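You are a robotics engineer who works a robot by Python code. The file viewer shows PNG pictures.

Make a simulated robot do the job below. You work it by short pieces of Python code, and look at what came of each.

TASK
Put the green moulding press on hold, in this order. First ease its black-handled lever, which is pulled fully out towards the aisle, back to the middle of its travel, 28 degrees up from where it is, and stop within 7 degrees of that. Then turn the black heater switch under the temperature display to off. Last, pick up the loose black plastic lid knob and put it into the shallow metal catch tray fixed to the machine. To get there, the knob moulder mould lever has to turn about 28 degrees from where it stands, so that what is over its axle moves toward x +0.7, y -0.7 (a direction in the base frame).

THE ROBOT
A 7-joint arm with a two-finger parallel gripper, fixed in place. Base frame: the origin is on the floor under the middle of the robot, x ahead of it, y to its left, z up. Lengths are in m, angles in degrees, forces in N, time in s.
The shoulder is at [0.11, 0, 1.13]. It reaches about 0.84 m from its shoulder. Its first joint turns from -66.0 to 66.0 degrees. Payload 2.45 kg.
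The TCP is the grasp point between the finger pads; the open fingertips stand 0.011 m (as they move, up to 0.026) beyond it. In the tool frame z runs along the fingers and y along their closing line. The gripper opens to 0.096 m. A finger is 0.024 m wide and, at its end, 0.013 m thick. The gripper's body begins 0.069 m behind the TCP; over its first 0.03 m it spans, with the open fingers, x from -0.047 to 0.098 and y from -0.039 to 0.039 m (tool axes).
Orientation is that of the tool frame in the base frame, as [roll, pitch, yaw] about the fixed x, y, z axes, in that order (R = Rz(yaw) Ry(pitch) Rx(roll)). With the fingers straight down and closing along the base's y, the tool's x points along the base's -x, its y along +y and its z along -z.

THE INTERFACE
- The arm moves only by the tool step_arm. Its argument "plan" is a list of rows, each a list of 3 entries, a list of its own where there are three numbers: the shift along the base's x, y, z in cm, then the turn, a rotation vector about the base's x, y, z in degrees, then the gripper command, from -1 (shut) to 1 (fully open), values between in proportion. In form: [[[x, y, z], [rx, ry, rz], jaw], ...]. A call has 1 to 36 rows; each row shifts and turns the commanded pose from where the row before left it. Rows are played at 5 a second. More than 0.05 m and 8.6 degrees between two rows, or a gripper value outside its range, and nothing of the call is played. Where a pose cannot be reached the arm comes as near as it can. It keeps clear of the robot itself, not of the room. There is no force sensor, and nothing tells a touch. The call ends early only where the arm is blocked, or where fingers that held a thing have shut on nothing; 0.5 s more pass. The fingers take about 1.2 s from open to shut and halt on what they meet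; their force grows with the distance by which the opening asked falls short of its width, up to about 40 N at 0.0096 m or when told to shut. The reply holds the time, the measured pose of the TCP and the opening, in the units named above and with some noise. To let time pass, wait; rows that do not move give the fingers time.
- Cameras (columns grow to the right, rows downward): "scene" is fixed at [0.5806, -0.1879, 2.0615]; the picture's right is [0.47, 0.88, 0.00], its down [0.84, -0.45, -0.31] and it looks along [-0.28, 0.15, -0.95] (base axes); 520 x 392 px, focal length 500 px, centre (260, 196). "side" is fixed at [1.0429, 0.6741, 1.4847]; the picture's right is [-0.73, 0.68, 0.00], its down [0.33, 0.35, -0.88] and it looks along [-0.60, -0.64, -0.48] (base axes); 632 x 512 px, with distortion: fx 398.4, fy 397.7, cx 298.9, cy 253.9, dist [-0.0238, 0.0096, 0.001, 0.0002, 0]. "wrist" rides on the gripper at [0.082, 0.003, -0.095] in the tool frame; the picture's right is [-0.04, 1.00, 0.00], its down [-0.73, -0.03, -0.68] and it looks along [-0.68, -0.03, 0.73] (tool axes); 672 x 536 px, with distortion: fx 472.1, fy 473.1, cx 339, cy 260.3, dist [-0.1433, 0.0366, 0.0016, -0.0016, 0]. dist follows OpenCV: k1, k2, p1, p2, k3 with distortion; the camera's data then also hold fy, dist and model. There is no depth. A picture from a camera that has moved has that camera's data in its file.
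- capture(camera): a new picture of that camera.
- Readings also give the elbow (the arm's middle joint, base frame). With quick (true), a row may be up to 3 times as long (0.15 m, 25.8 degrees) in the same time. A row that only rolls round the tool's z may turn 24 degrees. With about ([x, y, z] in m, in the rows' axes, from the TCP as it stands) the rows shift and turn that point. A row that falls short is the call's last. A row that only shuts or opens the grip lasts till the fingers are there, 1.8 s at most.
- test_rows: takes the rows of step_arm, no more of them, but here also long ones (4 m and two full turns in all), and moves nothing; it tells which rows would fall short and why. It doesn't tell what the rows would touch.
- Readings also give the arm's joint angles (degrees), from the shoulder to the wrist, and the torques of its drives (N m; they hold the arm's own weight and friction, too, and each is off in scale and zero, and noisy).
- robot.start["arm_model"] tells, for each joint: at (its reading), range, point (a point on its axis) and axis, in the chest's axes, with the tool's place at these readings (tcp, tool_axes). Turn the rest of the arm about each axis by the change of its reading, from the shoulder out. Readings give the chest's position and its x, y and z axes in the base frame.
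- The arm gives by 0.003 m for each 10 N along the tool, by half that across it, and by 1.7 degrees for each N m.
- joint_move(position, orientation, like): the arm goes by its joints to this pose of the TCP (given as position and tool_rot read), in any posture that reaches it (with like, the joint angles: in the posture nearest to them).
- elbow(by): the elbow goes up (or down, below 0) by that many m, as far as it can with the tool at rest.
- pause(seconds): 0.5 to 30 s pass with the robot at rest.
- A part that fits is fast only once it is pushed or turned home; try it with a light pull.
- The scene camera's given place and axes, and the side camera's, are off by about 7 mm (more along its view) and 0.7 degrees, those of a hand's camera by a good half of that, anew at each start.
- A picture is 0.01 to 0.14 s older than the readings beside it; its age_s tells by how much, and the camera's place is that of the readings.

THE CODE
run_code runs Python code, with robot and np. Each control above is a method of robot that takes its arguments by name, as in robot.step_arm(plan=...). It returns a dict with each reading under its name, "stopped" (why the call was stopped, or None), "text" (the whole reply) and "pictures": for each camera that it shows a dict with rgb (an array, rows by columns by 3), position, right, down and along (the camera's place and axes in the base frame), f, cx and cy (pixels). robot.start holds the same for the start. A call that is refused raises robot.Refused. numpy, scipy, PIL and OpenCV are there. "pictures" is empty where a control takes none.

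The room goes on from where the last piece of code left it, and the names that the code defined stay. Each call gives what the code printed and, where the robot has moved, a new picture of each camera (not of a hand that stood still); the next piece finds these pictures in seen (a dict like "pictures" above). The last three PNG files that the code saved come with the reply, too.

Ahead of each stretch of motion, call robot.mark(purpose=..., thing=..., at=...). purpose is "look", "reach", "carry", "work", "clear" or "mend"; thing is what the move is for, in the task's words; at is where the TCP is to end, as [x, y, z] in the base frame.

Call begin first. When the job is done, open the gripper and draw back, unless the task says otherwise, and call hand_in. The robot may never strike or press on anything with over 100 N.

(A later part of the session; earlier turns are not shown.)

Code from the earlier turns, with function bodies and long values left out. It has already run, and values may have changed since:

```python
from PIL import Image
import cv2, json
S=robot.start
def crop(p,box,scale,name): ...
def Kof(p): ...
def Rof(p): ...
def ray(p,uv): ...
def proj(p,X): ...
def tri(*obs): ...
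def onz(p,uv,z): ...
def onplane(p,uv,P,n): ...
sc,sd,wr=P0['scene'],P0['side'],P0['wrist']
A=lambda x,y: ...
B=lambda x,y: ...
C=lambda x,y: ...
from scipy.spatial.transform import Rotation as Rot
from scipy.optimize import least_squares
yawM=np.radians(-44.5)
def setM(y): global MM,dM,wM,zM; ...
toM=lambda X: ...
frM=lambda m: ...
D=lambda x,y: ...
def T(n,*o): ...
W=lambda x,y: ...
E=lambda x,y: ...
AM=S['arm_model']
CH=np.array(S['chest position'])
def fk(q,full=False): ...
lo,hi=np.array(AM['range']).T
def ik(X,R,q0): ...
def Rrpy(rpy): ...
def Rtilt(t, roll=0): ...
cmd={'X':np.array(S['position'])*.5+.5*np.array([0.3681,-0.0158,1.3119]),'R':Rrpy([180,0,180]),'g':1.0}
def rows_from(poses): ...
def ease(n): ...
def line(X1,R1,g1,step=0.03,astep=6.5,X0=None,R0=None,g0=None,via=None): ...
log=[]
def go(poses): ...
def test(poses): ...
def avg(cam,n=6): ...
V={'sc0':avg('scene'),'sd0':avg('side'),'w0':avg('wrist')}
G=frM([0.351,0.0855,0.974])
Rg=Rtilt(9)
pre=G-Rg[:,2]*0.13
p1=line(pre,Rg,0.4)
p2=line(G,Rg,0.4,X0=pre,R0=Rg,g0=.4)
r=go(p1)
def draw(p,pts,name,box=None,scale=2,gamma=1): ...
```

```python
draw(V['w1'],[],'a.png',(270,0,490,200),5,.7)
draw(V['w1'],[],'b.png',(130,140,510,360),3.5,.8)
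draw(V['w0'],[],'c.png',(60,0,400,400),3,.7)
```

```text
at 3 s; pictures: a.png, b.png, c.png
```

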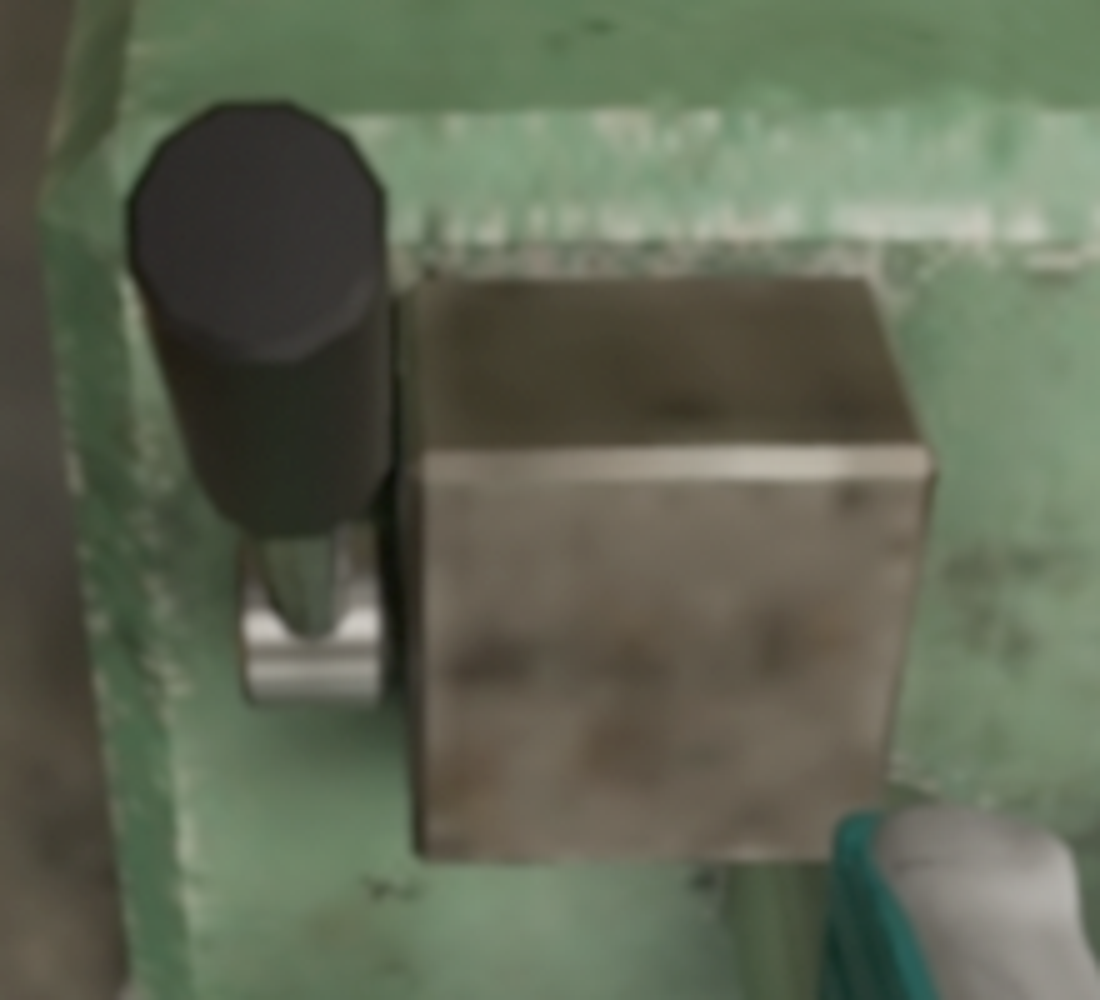

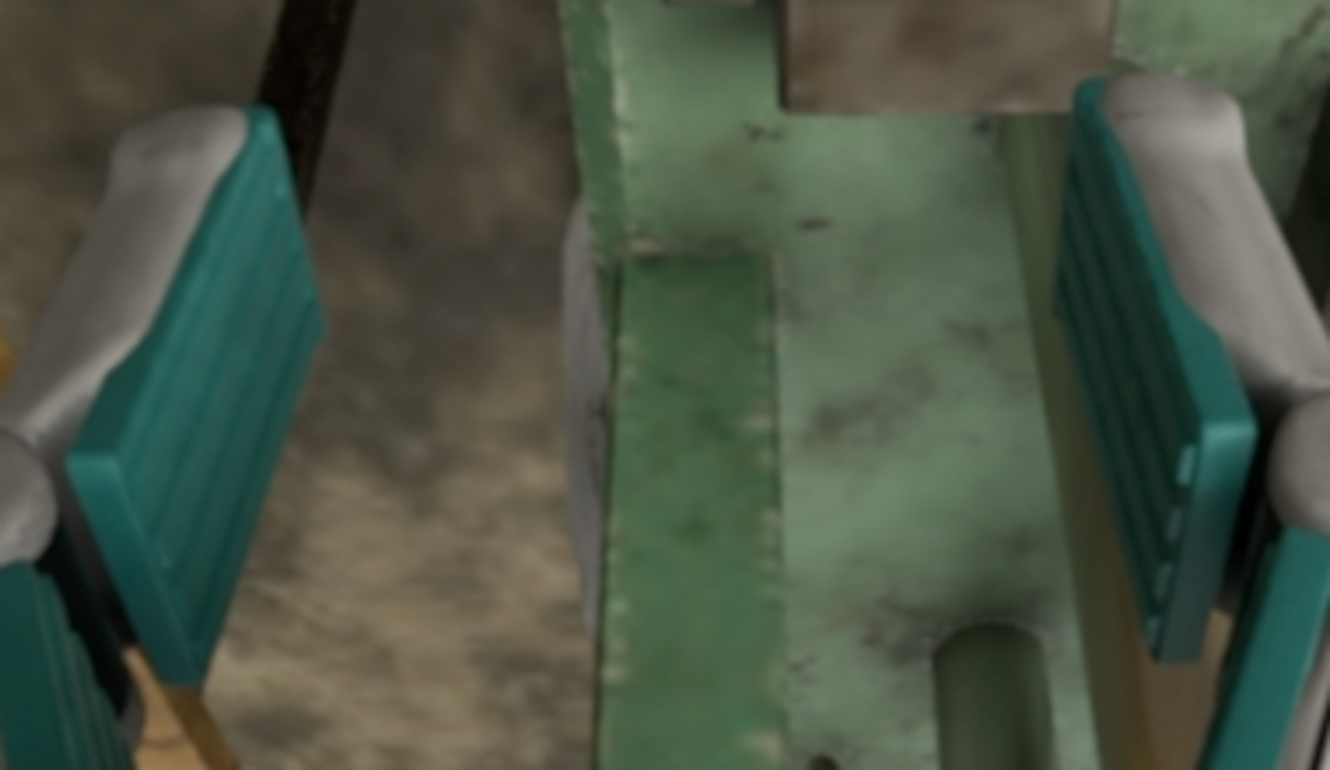

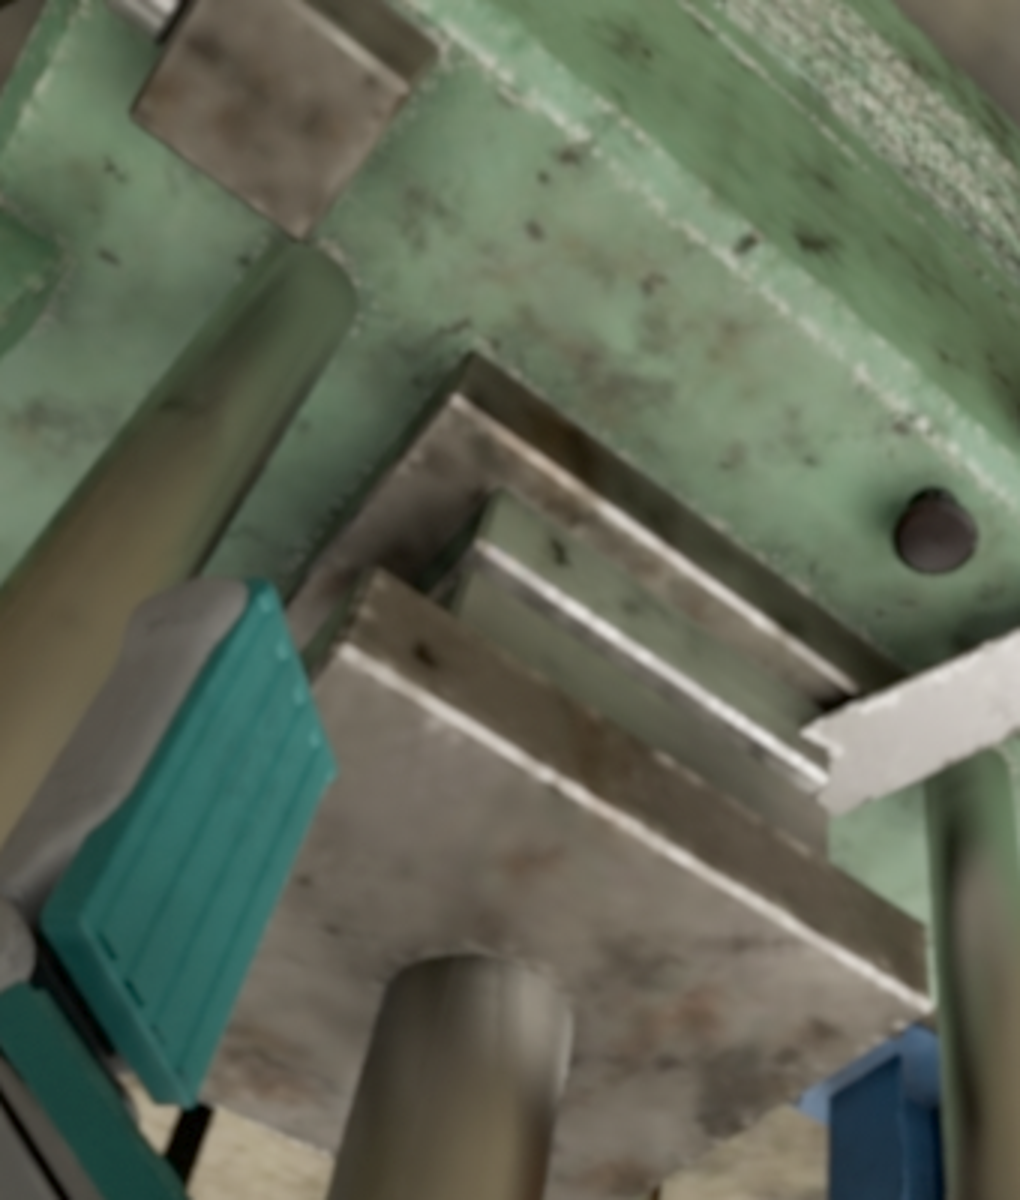

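```python
X0,R0=np.array(S['position']),Rrpy(S['tool_rot']);X1,R1=np.array(r['position']),Rrpy(r['tool_rot'])
draw(V['sd0'],[X0+R0@[sx*.011,sy*.048,.011] for sx in(-1,1) for sy in (-1,1)],'a.png',(275,50,365,140),10,.7)
draw(V['sd1'],[X1+R1@[sx*.011,sy*.0333,.02] for sx in(-1,1) for sy in (-1,1)],'b.png',(260,85,350,205),9,.7)
draw(V['sd1'],[],'c.png',(40,200,290,400),5,.7)
```

```text
at 3 s; pictures: a.png, b.png, c.png
```

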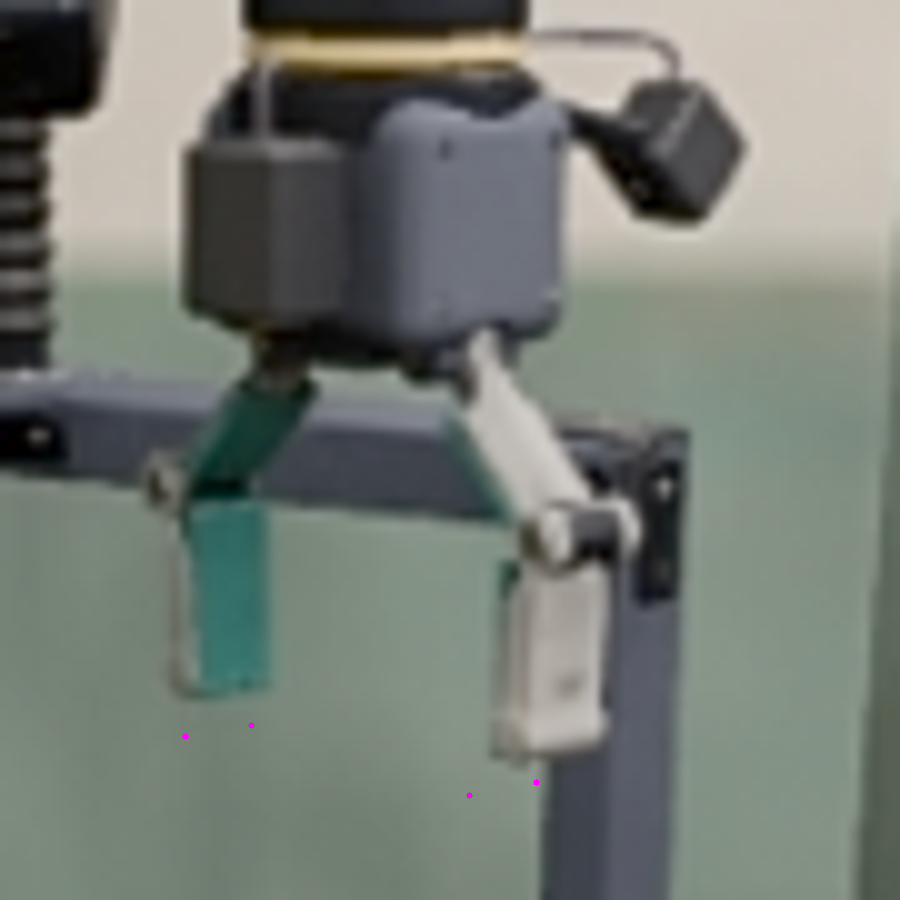

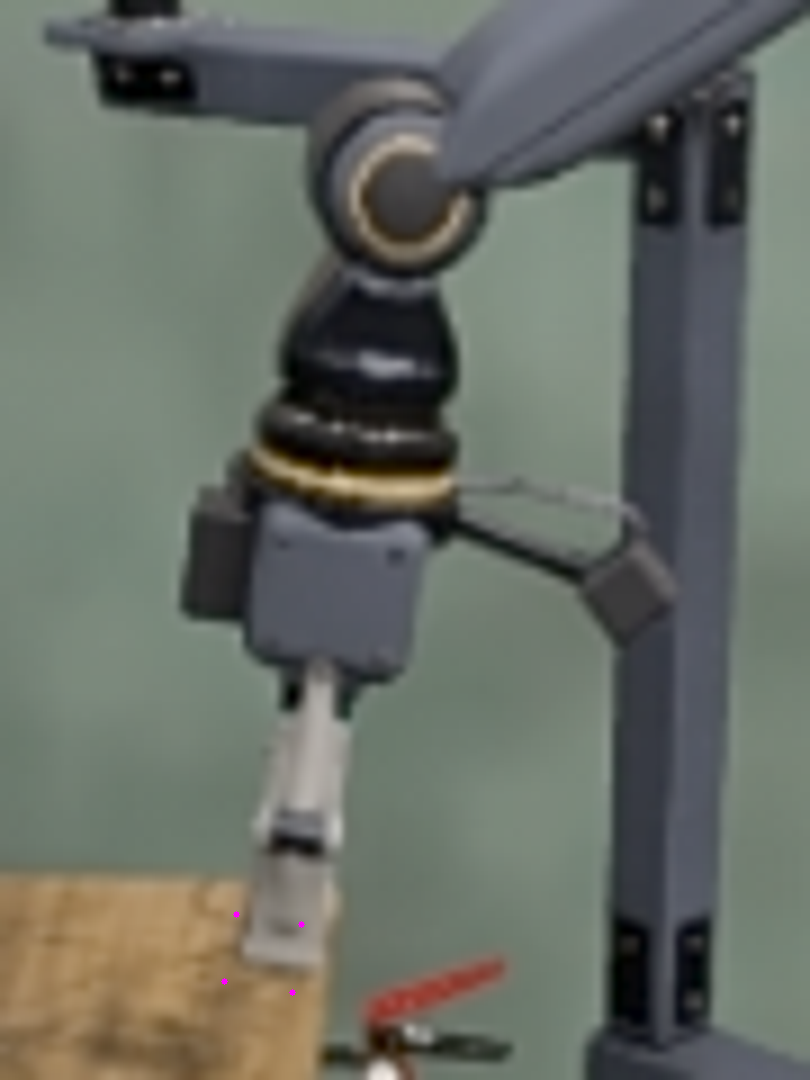

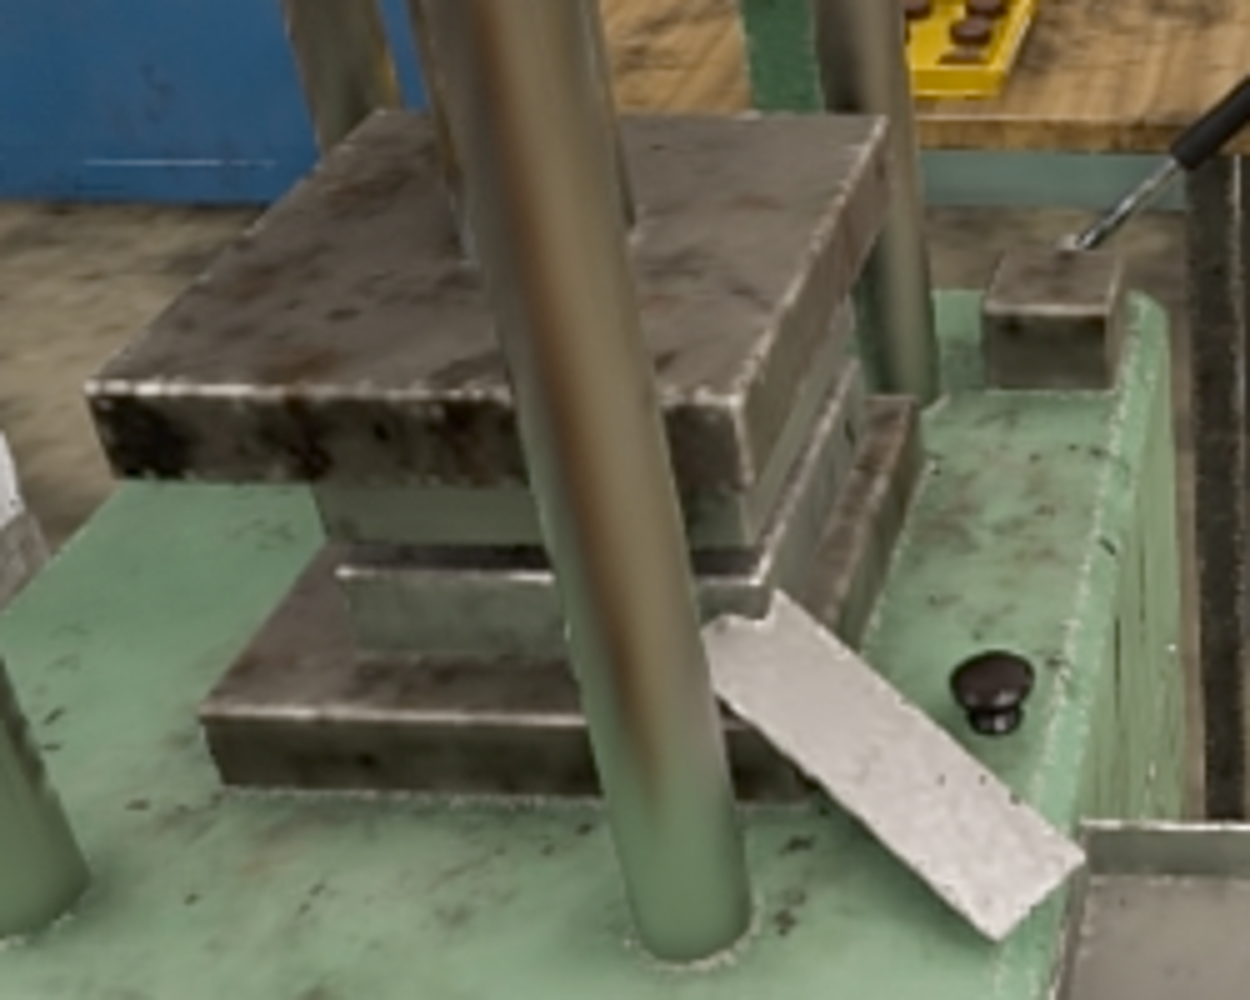

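```python
def cv(x0,y0,s): return lambda x,y:(x0+x/s-.5,y0+y/s-.5)
w1a=cv(270,0,5);w1b=cv(130,140,3.5);w1f=cv(0,0,2);w0c=cv(60,0,3);sda=cv(275,50,10);sdb=cv(260,85,9);sdc=cv(40,200,5);scL=cv(170,220,11);sdL=cv(225,205,11);sdP=cv(210,85,9)
OBS={
'tip':[('sc0',scL(397,155)),('sd0',sdL(742,136)),('w1',w1a(257,228))],
'blkFR':[('sc0',scL(737,790)),('sd0',sdL(405,632)),('w1',w1a(930,460)),('w0',w0c(408,88))],
'blkFL':[('sc0',scL(395,695)),('sd0',sdL(433,497)),('w1',w1a(422,462))],
'blkBL':[('sd0',sdL(176,497)),('w1',w1a(420,858)),('w0',w0c(134,115))],
'blkBR':[('sd0',sdL(133,622)),('w0',w0c(300,240))],
'blkFRb':[('sd0',sdL(405,803)),('w1',w1a(868,277)),('w0',w0c(440,50))],
'platT':[('sd0',sdc(884,118)),('w1',w1f(1182,710)),('w0',w0c(343,650))],
'platT2':[('sd0',sdc(735,400)),('w0',w0c(935,1010))],
'platB':[('w1',w1f(1140,599)),('w0',w0c(378,567))],
'lowT':[('sd0',sdc(916,398)),('w1',w1f(1053,367)),('w0',w0c(455,400))],
'lowB':[('w1',w1f(1030,304)),('w0',w0c(472,350))],
'mould':[('sd0',sdc(857,362)),('w1',w1f(1151,474)),('w0',w0c(478,545))],
'spot1':[('sd0',sdc(850,432)),('w1',w1f(1209,429)),('w0',w0c(559,549))],
'spot2':[('w1',w1f(1239,659)),('w0',w0c(426,654)),('sd0',sdc(880,168))],
'spot3':[('w1',w1f(1224,72)),('w0',w0c(746,243)),('sd0',sdc(1107,546))][1:],
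'spot4':[('w1',w1b(815,223)),('w0',w0c(108,257))],
'spot5':[('w1',w1b(983,126)),('w0',w0c(244,261))],
'tray1':[('sc0',E(355,153)),('sd0',C(805,382)),('w0',W(650,123))],
'tray2':[('sc0',E(877,305)),('sd0',C(810,805)),('w0',W(938,466))],
'tray3':[('sd0',C(483,374)),('w0',W(365,378))],
'chute1':[('sc0',E(487,528)),('sd0',C(485,407)),('w0',W(513,530))],
'chute2':[('sc0',E(595,642)),('sd0',C(398,490)),('w0',W(527,627))],
'chute3':[('sd0',C(178,142)),('w0',W(97,713))],
'knob':[('sc0',E(214,590)),('sd0',C(392,234)),('w0',W(252,485))],
'estop':[('sc0',A(207,335)),('sd0',sdP(358,655))],
}
# points fixed to the tool: (view, pixel, tool pose, sign x, sign y, half width, z name)
PADS=[('w1',w1b(272,108),(X1,R1),1,-1,.0333,0),('w1',w1b(326,330),(X1,R1),-1,-1,.0333,0),
('w1',w1b(1076,84),(X1,R1),1,1,.0333,0),('w1',w1b(1054,308),(X1,R1),-1,1,.0333,0),
('w1',w1b(116,460),(X1,R1),1,-1,.0333,1),('w1',w1b(203,688),(X1,R1),-1,-1,.0333,1),
('w1',w1b(1202,427),(X1,R1),1,1,.0333,1),('w1',w1b(1152,660),(X1,R1),-1,1,.0333,1),
('w0',w0c(272,580),(X0,R0),1,-1,.048,2),('w0',w0c(337,770),(X0,R0),-1,-1,.048,2),
('w0',W(686,497),(X0,R0),1,1,.048,2),('w0',W(640,727),(X0,R0),-1,1,.048,2),
('sd0',sda(203,697),(X0,R0),-1,-1,.048,2),('sd0',sda(270,687),(X0,R0),1,-1,.048,2),('sd0',sda(492,757),(X0,R0),-1,1,.048,2)]
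def corr(p,kind,par):
    d=par[{'sc':0,'sd':6,'w':12}[kind]:][:6];R=Rof(p);q=dict(p)
    u,_,vt=np.linalg.svd(R);R=u@vt
    q['position']=np.array(p['position'])+R.T@d[:3];R2=Rot.from_rotvec(d[3:]).as_matrix()@R
    q['right'],q['down'],q['along']=R2;return q
kind=lambda v:'w' if v[0]=='w' else v[:2]
def BA(verbose=True):
    global PAR,PTS,VC
    names=list(OBS);wv=[v for v in V if v[0]=='w']
    x0=np.r_[np.zeros(18),[.02,-.02,.011,.011,.012,0],np.zeros(6*len(wv)),np.concatenate([tri(*[(V[v],uv) for v,uv in OBS[n]])[0] for n in names])]
    o=24+6*len(wv)
    sig=np.r_[[.004,.004,.007],[np.radians(.5)]*3,[.004,.004,.007],[np.radians(.5)]*3,[.0025,.0025,.004],[np.radians(.3)]*3]
    def cams(x):
        c={v:corr(V[v],kind(v),x) for v in V}
        for i,v in enumerate(wv): c[v]=corr(c[v],'sc',x[24+6*i:])
        return c
    def f(x,show=False):
        c=cams(x);res=[x[:18]/sig,[(x[20]-.011)/.001,(x[21]-.011)/.002,(x[22]-.012)/.002,x[23]/.0005],x[24:o]/np.tile([.0005]*3+[.0012]*3,len(wv))]
        for i,n in enumerate(names):
            e=[(proj(c[v],x[o+3*i:o+3+3*i])-uv) for v,uv in OBS[n]];res+=[k/.7 for k in e]
            if show: print(n,toM(x[o+3*i:o+3+3*i]),np.round(e,1).tolist())
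        for v,uv,(X,R),sx,sy,h,zi in PADS:
            e=proj(c[v],X+R@[sx*(x[22] if zi==1 else x[21]),sy*(h+x[23]),x[18+zi]])-uv;res.append(e/(1.2 if v[0]=='w' else .7))
            if show: print(v,np.round(e,1),end=';')
        return np.concatenate(res)
    s=least_squares(f,x0,loss='soft_l1',x_scale=.01,f_scale=2)
    if verbose:f(s.x,True)
    PAR=s.x;VC=cams(s.x);PTS={n:s.x[o+3*i:o+3+3*i] for i,n in enumerate(names)};print('\n',s.x[:24].reshape(4,6),s.cost)
BA()
for a,b in [('tray1','tray2'),('platT','platT2'),('blkFL','blkFR')]:
    d=PTS[b]-PTS[a];print(np.degrees(np.arctan2(d[1],d[0]))-90)
T('gripbase',(VC['sc0'],scL(346,445)),(VC['sd0'],sdL(562,297)))
T('rodbase',(VC['sc0'],scL(283,795)),(VC['sd0'],sdL(345,487)),(VC['w1'],w1a(311,603)))
```

```text
tip [0.3315 0.0822 0.9859] [[0.3, 0.1], [0.2, 0.1], [-0.1, 0.0]]
blkFR [0.4221 0.1739 0.8787] [[-0.4, -0.1], [-0.1, -0.4], [0.1, -0.4], [-0.2, 0.5]]
blkFL [0.422  0.0988 0.8774] [[0.2, -0.3], [0.1, 0.4], [-0.1, 0.1]]
blkBL [0.4975 0.0977 0.8779] [[-0.1, -0.2], [0.3, -0.4], [-0.5, 0.1]]
blkBR [0.4983 0.1725 0.8793] [[-0.4, -0.2], [0.1, -0.1]]
blkFRb [0.423  0.1739 0.8214] [[0.5, 0.1], [-0.2, 0.3], [0.4, 0.0]]
platT [0.5238 0.2579 1.0435] [[-0.2, 0.0], [0.1, 0.0], [-0.0, -0.1]]
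platT2 [0.5248 0.5343 1.0439] [[0.1, 0.1], [-0.1, 0.1]]
platB [0.5235 0.2569 0.9968] [[0.4, -0.4], [-0.9, 0.2]]
lowT [0.5247 0.2576 0.8674] [[-0.4, 0.1], [0.6, -0.3], [-1.0, -0.2]]
lowB [0.5223 0.2563 0.825 ] [[-0.1, 0.1], [0.2, -0.1]]
mould [0.5458 0.2959 0.916 ] [[-0.9, -0.2], [0.3, -0.0], [-0.2, -0.5]]
spot1 [0.5406 0.33   0.8934] [[0.5, -0.3], [-0.3, -0.3], [0.2, 0.8]]
spot2 [0.5206 0.2841 1.0264] [[-0.2, 0.1], [0.2, 0.1], [0.4, 0.2]]
spot3 [0.4083 0.3192 0.8111] [[-0.2, 0.2], [0.5, 0.2]]
spot4 [0.5935 0.1071 0.8199] [[-0.3, 0.3], [0.5, -0.0]]
spot5 [0.5545 0.1562 0.8211] [[-0.2, 0.2], [0.4, -0.1]]
tray1 [0.2458 0.4984 0.7776] [[-0.3, 0.1], [0.2, 0.1], [0.1, 0.1]]
tray2 [0.2477 0.724  0.7797] [[0.1, -0.2], [0.0, 0.0], [-0.1, 0.0]]
tray3 [0.4014 0.4991 0.779 ] [[0.3, 0.1], [-0.1, 0.1]]
chute1 [0.3903 0.5719 0.8325] [[0.5, 0.1], [-0.5, -0.3], [0.1, -0.4]]
chute2 [0.4205 0.6194 0.8304] [[-0.4, -0.3], [-0.2, 0.2], [0.1, 0.2]]
chute3 [0.5429 0.4738 0.8982] [[-0.2, -0.1], [0.1, -0.1]]
knob [0.4458 0.4706 0.8425] [[-0.1, 0.7], [0.2, -0.2], [0.2, -0.2]]
estop [ 0.4751 -0.0609  1.1321] [[-0.0, 0.0], [0.1, -0.0]]
w1 [-1.8 -0.1];w1 [-1.4 -0.7];w1 [ 2.  -0.7];w1 [ 1.  -0.2];w1 [ 3.2 -0.3];w1 [ 3.9 -0.2];w1 [-4.   1.4];w1 [-3.6  2.4];w0 [-1.  -0.3];w0 [-0.3 -1. ];w0 [1.7 0.2];w0 [ 1.  -0.3];sd0 [-0.5  0.3];sd0 [0.1 0. ];sd0 [0.  0.1];
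 [[-0.0002  0.0014  0.0013  0.0062  0.0029 -0.0039]
 [-0.0018  0.0012  0.0044  0.006   0.0038 -0.0021]
 [ 0.0042  0.001  -0.0045 -0.0038 -0.0007  0.0026]
 [ 0.0212 -0.0216  0.0109  0.012   0.0119  0.0011]] 42.916975588924245
-44.983215286894165
-44.72073137714766
-44.520093084055496
gripbase [ 0.3308 -0.2107  0.9354] M [0.3837 0.0816 0.9354] [array([-0. ,  0.4]), array([ 0.3, -0.1])]
rodbase [ 0.3777 -0.2572  0.8723] M [0.4497 0.0813 0.8723] [array([-0.1,  0.2]), array([0.2, 0. ]), array([0.2, 0.2])]
at 3 s; pictures: none, as the robot has not moved
```

```python
piv=np.array([0.460,0.0816,0.8624]);rad=0.148
def lev(th,rr=rad): return frM(piv+rr*np.array([-np.sin(np.radians(th)),0,np.cos(np.radians(th))]))
G=lev(46.1)+wM*0.0003
p2=line(G,Rg,0.0,step=0.025)
test(p2)
robot.mark(purpose="reach",thing="black-handled lever",at=[float(v) for v in G])
r=go(p2+[(G,Rg,-0.7)])
V['w2']=avg('wrist',3);VC['w2']=corr(V['w2'],'w',PAR);sd2=corr(avg('side',3),'sd',PAR)
draw(VC['w2'],[PTS['tip'],G,frM(piv)],'a.png',None,1.5,.7)
draw(sd2,[PTS['tip'],G,frM(piv)],'b.png',(210,120,370,290),6,.8)
```

```text
every row is in reach
time: 5.9
position: [0.3102, -0.1903, 0.9652]
tool_rot: [179.8, 8.7, 135.6]
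grip_width: 0.0229
joint angles: [26.9, 12.7, -17.9, 143.5, 14.6, 16.0, -13.3]
joint torques: [-0.07, -5.35, -0.98, -2.24, -0.1, -0.37, 0.05]
elbow: [0.1916, -0.0549, 1.4369]
joints allow a turn about the tool's z of: [240.0, -190.0]
chest position: [0.11, 0.0006, 1.1293]
chest axes: [[1.0, 0.0, 0.0], [0.0, 1.0, 0.0], [0.0, 0.0, 1.0]]
M meas [0.3546 0.0817 0.9652] M cmd [0.3534 0.0819 0.965 ] rot err [0.3512 0.0758 0.1308] stopped None
at 6 s; pictures: scene, wrist, side, a.png, b.png
```

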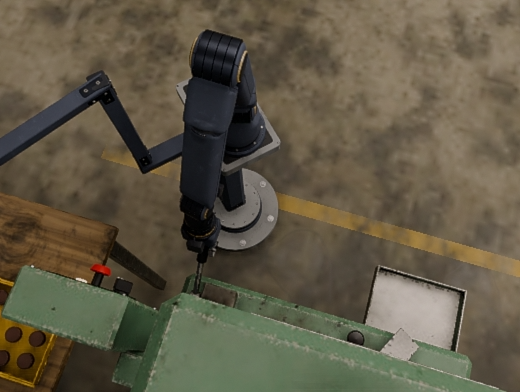

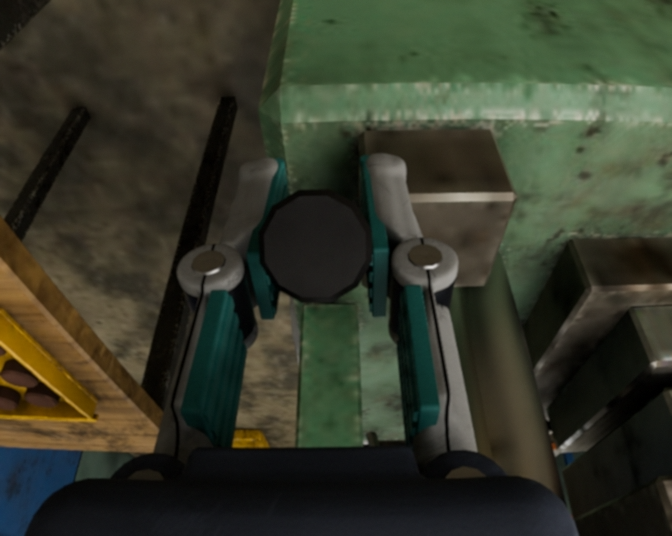

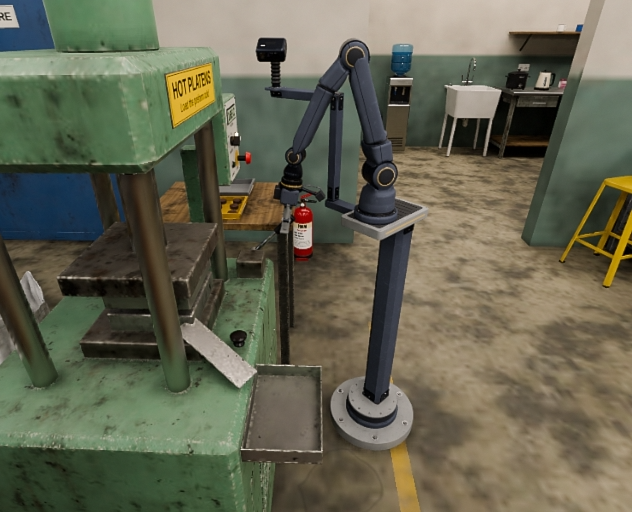

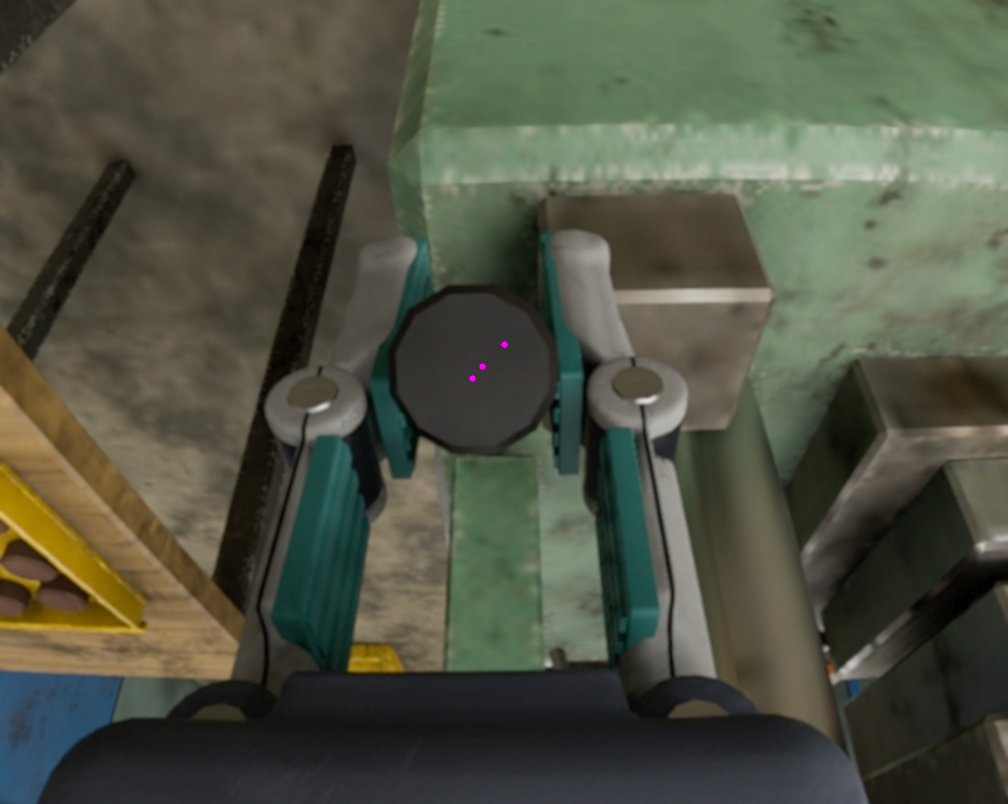

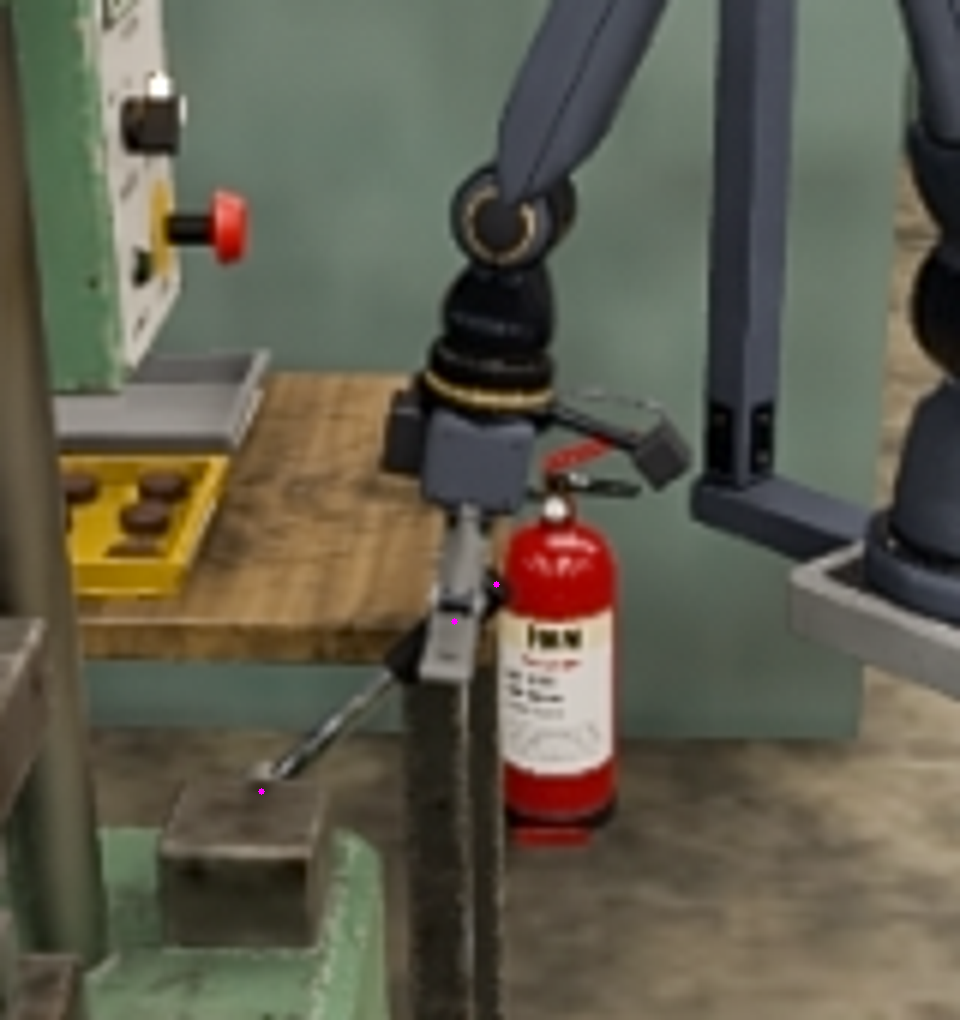

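```python
p3=[(lev(46.1-28.3*s)+wM*0.0003,Rtilt(9-15*s),-0.7) for s in ease(10)]
test(p3)
robot.mark(purpose="work",thing="black-handled lever",at=[float(v) for v in p3[-1][0]])
r=go(p3)
V['w3']=avg('wrist',3);VC['w3']=corr(V['w3'],'w',PAR);sd3=corr(avg('side',4),'sd',PAR)
draw(VC['w3'],[lev(t,.178) for t in (11,18.1,25)]+[frM(piv)],'a.png',None,1.5,.7)
draw(sd3,[lev(t,k) for t in (11,18.1,25) for k in (.05,.1)]+[frM(piv)],'b.png',(200,110,340,290),6,.8)
```

```text
every row is in reach
time: 8.3
position: [0.3533, -0.2338, 1.0037]
tool_rot: [-179.9, -6.3, 135.3]
grip_width: 0.0229
joint angles: [26.1, 22.1, -20.9, 117.1, 9.9, 48.9, -8.3]
joint torques: [-0.57, -8.91, -0.58, -3.38, 0.16, -0.1, -0.06]
elbow: [0.2337, -0.0735, 1.4204]
joints allow a turn about the tool's z of: [230.0, -180.0]
chest position: [0.11, 0.0006, 1.1293]
chest axes: [[1.0, 0.0, 0.0], [0.0, 1.0, 0.0], [0.0, 0.0, 1.0]]
M meas [0.4159 0.0809 1.0037] M cmd [0.4148 0.0819 1.0033] rot err [ 0.1399  0.2834 -0.1893] stopped None
at 10 s; pictures: scene, wrist, side, a.png, b.png
```

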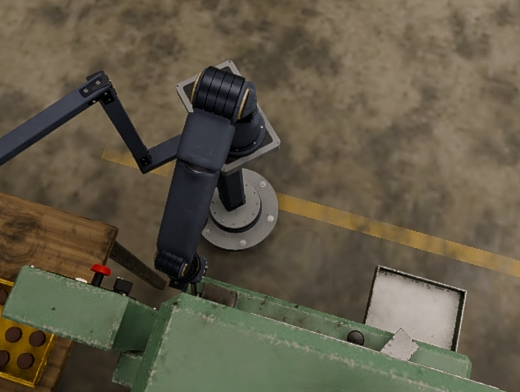

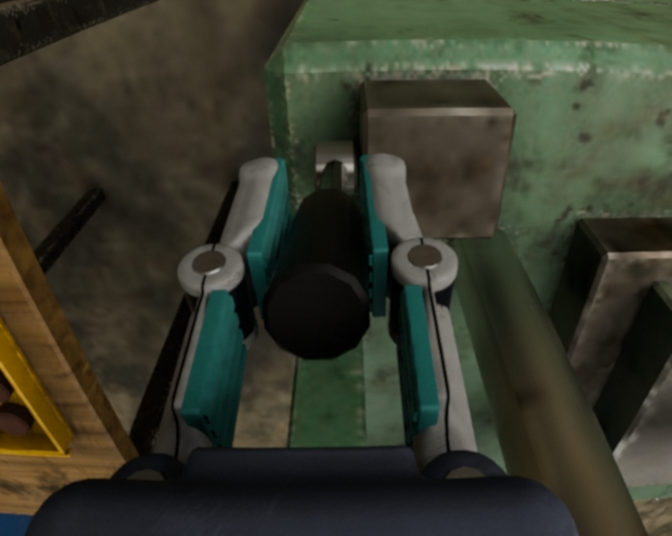

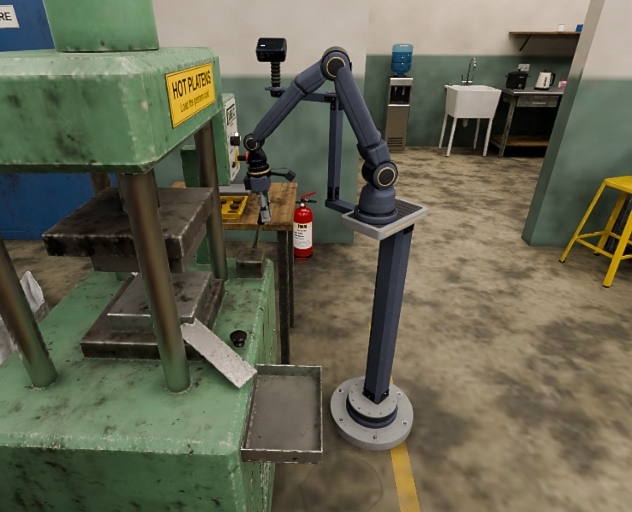

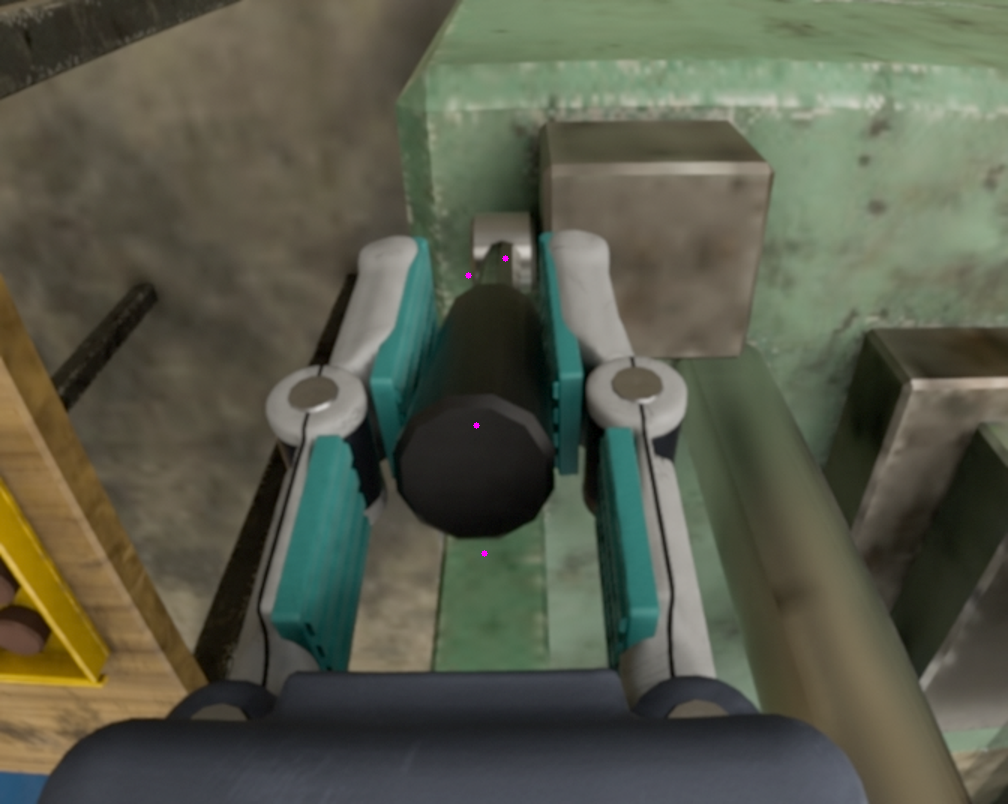

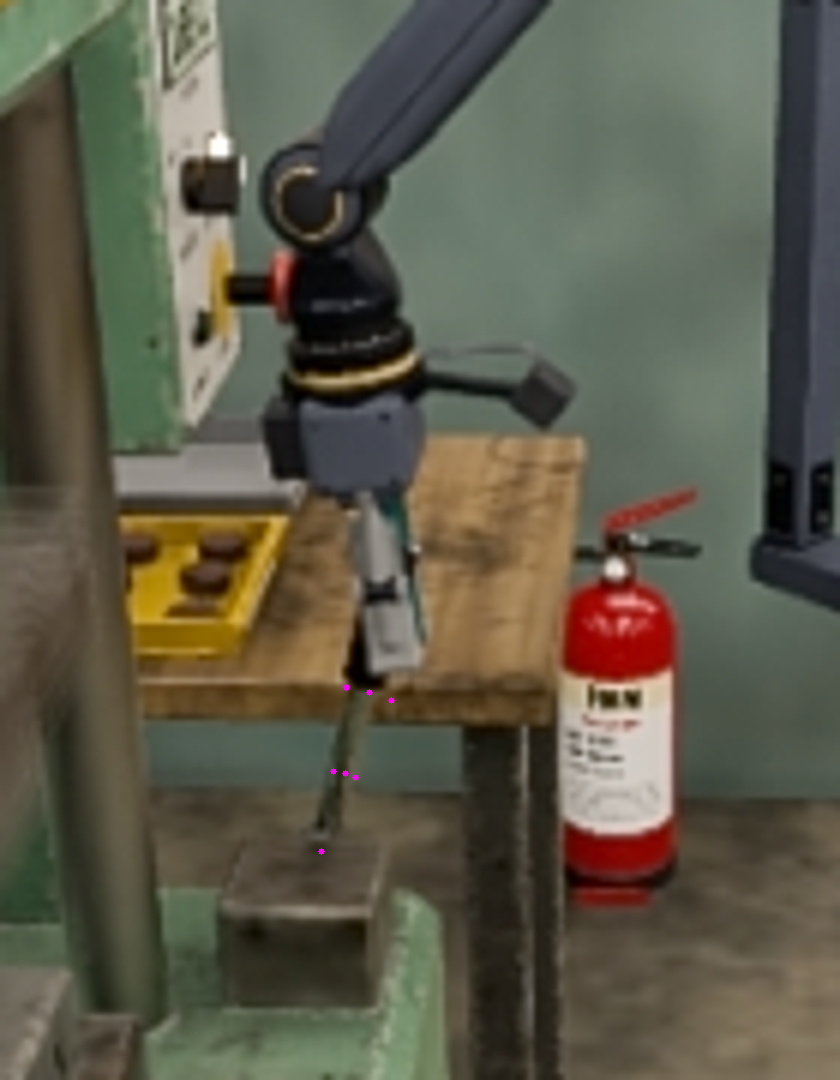

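```python
t=toM(onplane(VC['w3'],(476/1.5-.5,470/1.5-.5),frM(piv),wM))
o,v=ray(VC['w3'],(476/1.5-.5,470/1.5-.5))
ks=np.linspace(.05,.15,500);pp=np.array([toM(o+k*v) for k in ks]);i=np.argmin(abs(np.linalg.norm((pp-piv)[:,[0,2]],axis=1)-.178));print(pp[i],np.degrees(np.arctan2(piv[0]-pp[i,0],pp[i,2]-piv[2])))
a=robot.capture(camera='side')['pictures']['side']
import time;time.sleep(1)
b=robot.capture(camera='side')['pictures']['side']
Image.fromarray(np.hstack([a['rgb'][80:380,30:300],b['rgb'][80:380,30:300]])).resize((1350,750),Image.BICUBIC).save('a.png')
T('switch',(VC['sc0'],A(316,425)),(VC['sd0'],B(278,353)))
T('white',(VC['sc0'],A(293,390)),(VC['sd0'],sdP(274,480)))
T('panel top near',(VC['sc0'],A(338,487)),(VC['sd0'],sdP(125,165)))
T('panel bot near',(VC['w1'],w1f(583,843)),(VC['sd0'],sdP(193,868)))
T('panel bot far',(VC['w1'],w1f(113,838)),(VC['sd0'],sdP(268,745)))
draw(V['sc0'],[],'b.png',(80,250,150,310),14,.6)
```

```text
[0.4114 0.0812 1.0337] 15.833421513322879
switch [ 0.3663 -0.342   1.2045] M [0.501  0.0128 1.2045] [array([-0.1,  1.2]), array([ 0.6, -0.1])]
white [ 0.3508 -0.3424  1.2084] M [0.4901 0.0016 1.2084] [array([ 0. , -0.1]), array([-0.1,  0. ])]
panel top near [ 0.4119 -0.3221  1.3167] M [0.5195 0.059  1.3167] [array([ 0.1, -0.7]), array([-0.4,  0.1])]
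panel bot near [ 0.4058 -0.3248  1.0876] M [0.5171 0.0528 1.0876] [array([-1.2,  4.6]), array([0.3, 0.9])]
panel bot far [ 0.2974 -0.4367  1.0852] M [ 0.5182 -0.1031  1.0852] [array([-0.6,  1.3]), array([0. , 0.3])]
at 10 s; pictures: a.png, b.png
```

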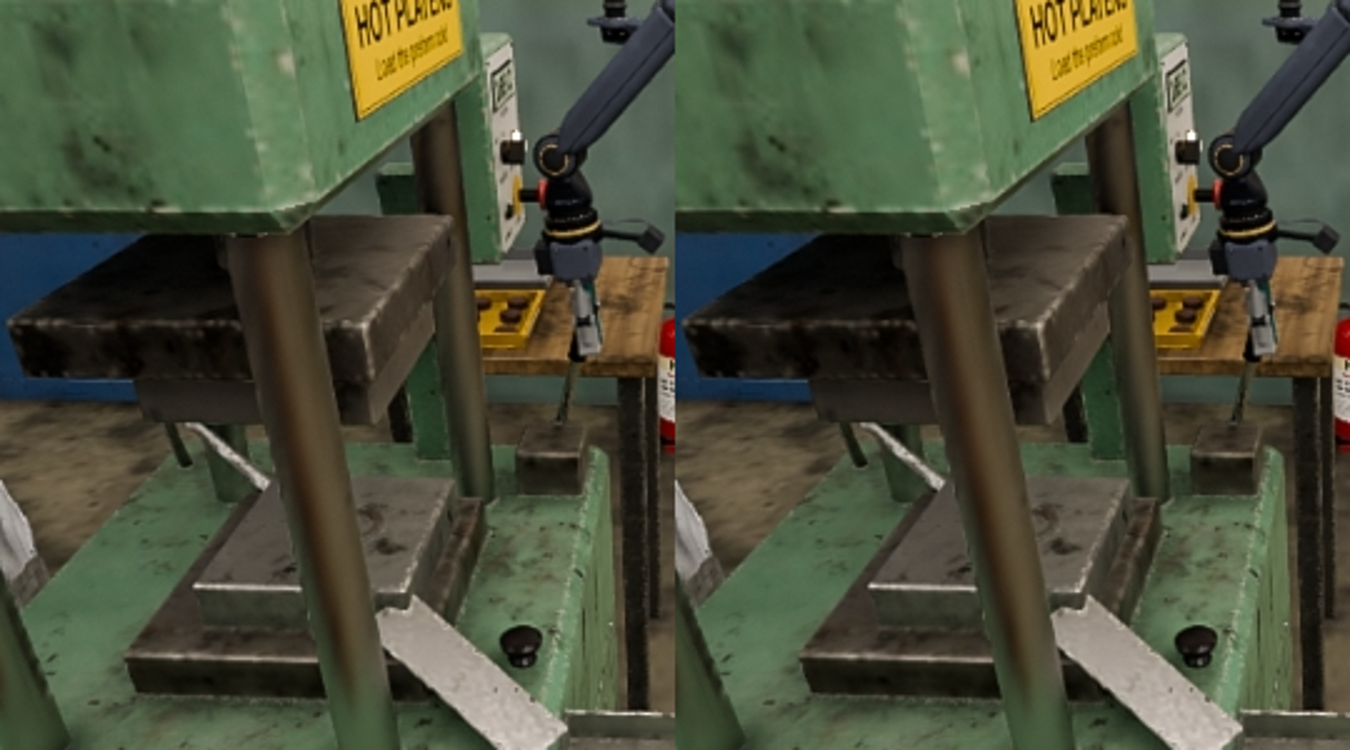

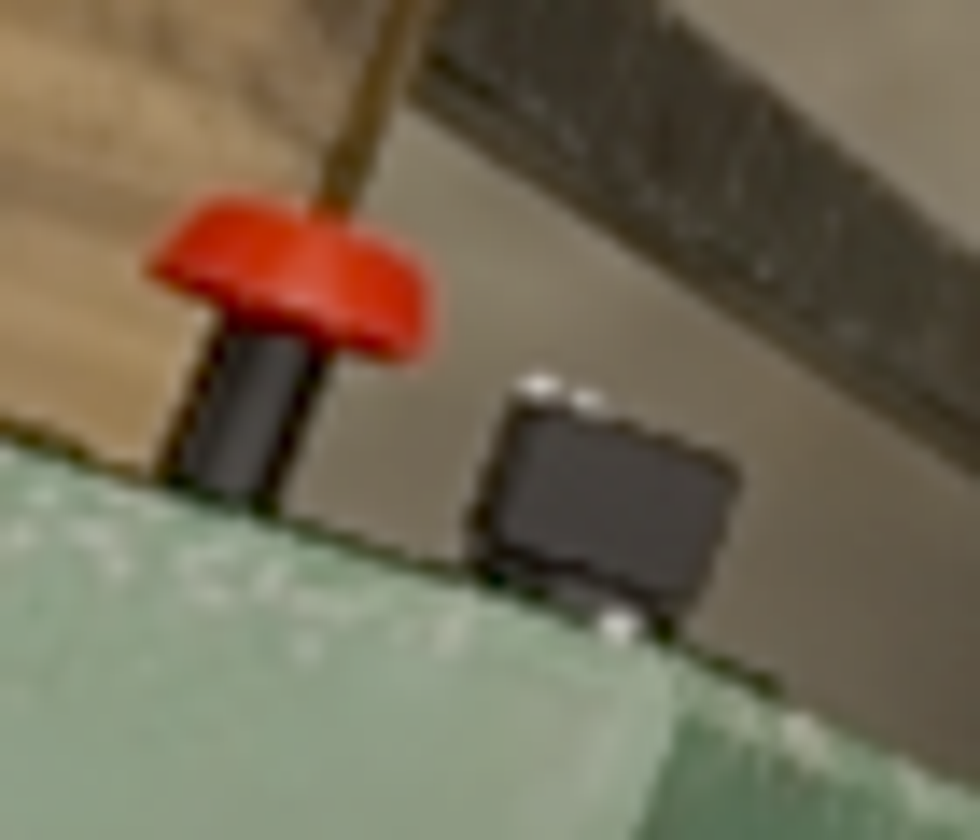

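```python
PP=frM([0.5185,0,0])
for n,uv in dict(l1=(190,437),l2=(165,460),l3=(222,560),heater=(193,597),temp=(195,355),lamp=(228,437),cured=(203,716),base=(197,500)).items():
    print(n,toM(onplane(VC['sd0'],sdP(*uv),PP,dM)))
scS=cv(80,250,14)
for uv in [(512,392),(745,462),(485,535),(690,610),(538,385),(588,400)]: print(toM(onz(VC['sc0'],scS(*uv),1.205)))
def Rsw(ang,th=25): return Rot.from_rotvec(dM*np.radians(ang)).as_matrix()@Rtilt(90-th)
SW=frM([0.500,0.012,1.203])
def swpose(ang,back=0,th=25):
    R=Rsw(ang,th);return SW-R[:,2]*(0.020+back),R
Xp,Rp=swpose(50,0.055)
print(toM(Xp))
Xc,Rc=cmd['X'],cmd['R']
up=frM([0.385,0.0819,1.045])
p4=[(Xc,Rc,0.0)]+line(Xp,Rp,0.0,step=0.03,astep=7.5,g0=0.0,via=[frM([0.385,0.082,1.10]),frM([0.40,0.04,1.21])])
def chk(poses,q=None):
    q=log[-1]['joint angles'] if q is None else q
    for X,R,g in poses:
        q,e=ik(X,R,q);pts=fk(q,True)[2]
        print(toM(X),'wrist',toM(pts[5]).round(3),'d %.3f'%np.linalg.norm(X-R[:,2]*.2166-CH),'elb',toM(pts[3]).round(2),q.round(0),'%.1f'%e)
chk(p4);test(p4)
```

```text
l1 [ 0.5185 -0.006   1.2209]
l2 [0.5185 0.0375 1.2229]
l3 [ 0.5185 -0.044   1.1703]
heater [0.5185 0.0113 1.1716]
temp [ 0.5185 -0.0257  1.2438]
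lamp [ 0.5185 -0.0728  1.2066]
cured [0.5185 0.0115 1.1307]
base [ 0.5185 -0.0089  1.1993]
[ 0.4911 -0.0027  1.205 ]
[0.4912 0.0277 1.205 ]
[0.5082 0.0004 1.205 ]
[0.5098 0.0275 1.205 ]
[0.4894 0.     1.205 ]
[0.4895 0.0066 1.205 ]
[ 0.432  -0.0123  1.2234]
[0.4148 0.0819 1.0033] wrist [0.437 0.082 1.219] d 0.370 elb [0.22 0.11 1.42] [ 26.  22. -21. 117.  10.  49.  -9.] 0.0
[0.4127 0.0818 1.0102] wrist [0.428 0.077 1.226] d 0.364 elb [0.21 0.11 1.42] [ 27.  20. -21. 119.  11.  47.  -9.] 0.0
[0.4091 0.0813 1.0241] wrist [0.411 0.067 1.24 ] d 0.351 elb [0.19 0.1  1.43] [ 28.  15. -21. 122.  13.  45. -10.] 0.0
[0.4047 0.0795 1.0451] wrist [0.385 0.052 1.259] d 0.334 elb [0.15 0.09 1.44] [ 29.   9. -22. 126.  16.  43. -13.] 0.0
[0.4015 0.0765 1.0662] wrist [0.359 0.037 1.275] d 0.320 elb [0.12 0.08 1.45] [ 31.   3. -23. 129.  20.  41. -16.] 0.0
[0.3995 0.0723 1.0872] wrist [0.336 0.023 1.288] d 0.308 elb [0.09 0.07 1.45] [ 32.  -3. -24. 131.  25.  39. -19.] 0.0
[0.3987 0.067  1.1081] wrist [0.314 0.008 1.298] d 0.298 elb [0.06 0.06 1.45] [ 32.  -8. -27. 133.  30.  38. -24.] 0.0
[0.3991 0.0605 1.1286] wrist [ 0.293 -0.005  1.306] d 0.291 elb [0.04 0.05 1.45] [ 32. -12. -30. 135.  35.  37. -28.] 0.0
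[0.4007 0.0527 1.1487] wrist [ 0.276 -0.019  1.31 ] d 0.285 elb [0.02 0.05 1.45] [ 31. -16. -33. 136.  40.  36. -32.] 0.0
[0.4035 0.0435 1.1679] wrist [ 0.26  -0.032  1.312] d 0.280 elb [0.   0.04 1.44] [ 29. -19. -37. 137.  46.  35. -37.] 0.0
[0.4079 0.0327 1.186 ] wrist [ 0.248 -0.044  1.311] d 0.277 elb [-0.01  0.03  1.44] [ 27. -22. -43. 138.  53.  33. -43.] 0.0
[0.4139 0.0199 1.2022] wrist [ 0.24  -0.057  1.306] d 0.275 elb [-0.02  0.01  1.43] [ 22. -25. -49. 138.  61.  32. -51.] 0.0
[0.4219 0.0049 1.2154] wrist [ 0.236 -0.069  1.297] d 0.273 elb [-0.03 -0.01  1.42] [ 16. -27. -56. 138.  71.  30. -60.] 0.0
[ 0.4285 -0.0064  1.2214] wrist [ 0.235 -0.078  1.288] d 0.272 elb [-0.03 -0.02  1.42] [ 11. -28. -62. 139.  79.  30. -69.] 0.0
[ 0.432  -0.0123  1.2234] wrist [ 0.236 -0.082  1.282] d 0.272 elb [-0.03 -0.03  1.42] [  9. -29. -65. 139.  84.  30. -74.] 0.0
every row is in reach
at 10 s; pictures: scene, wrist, side
```

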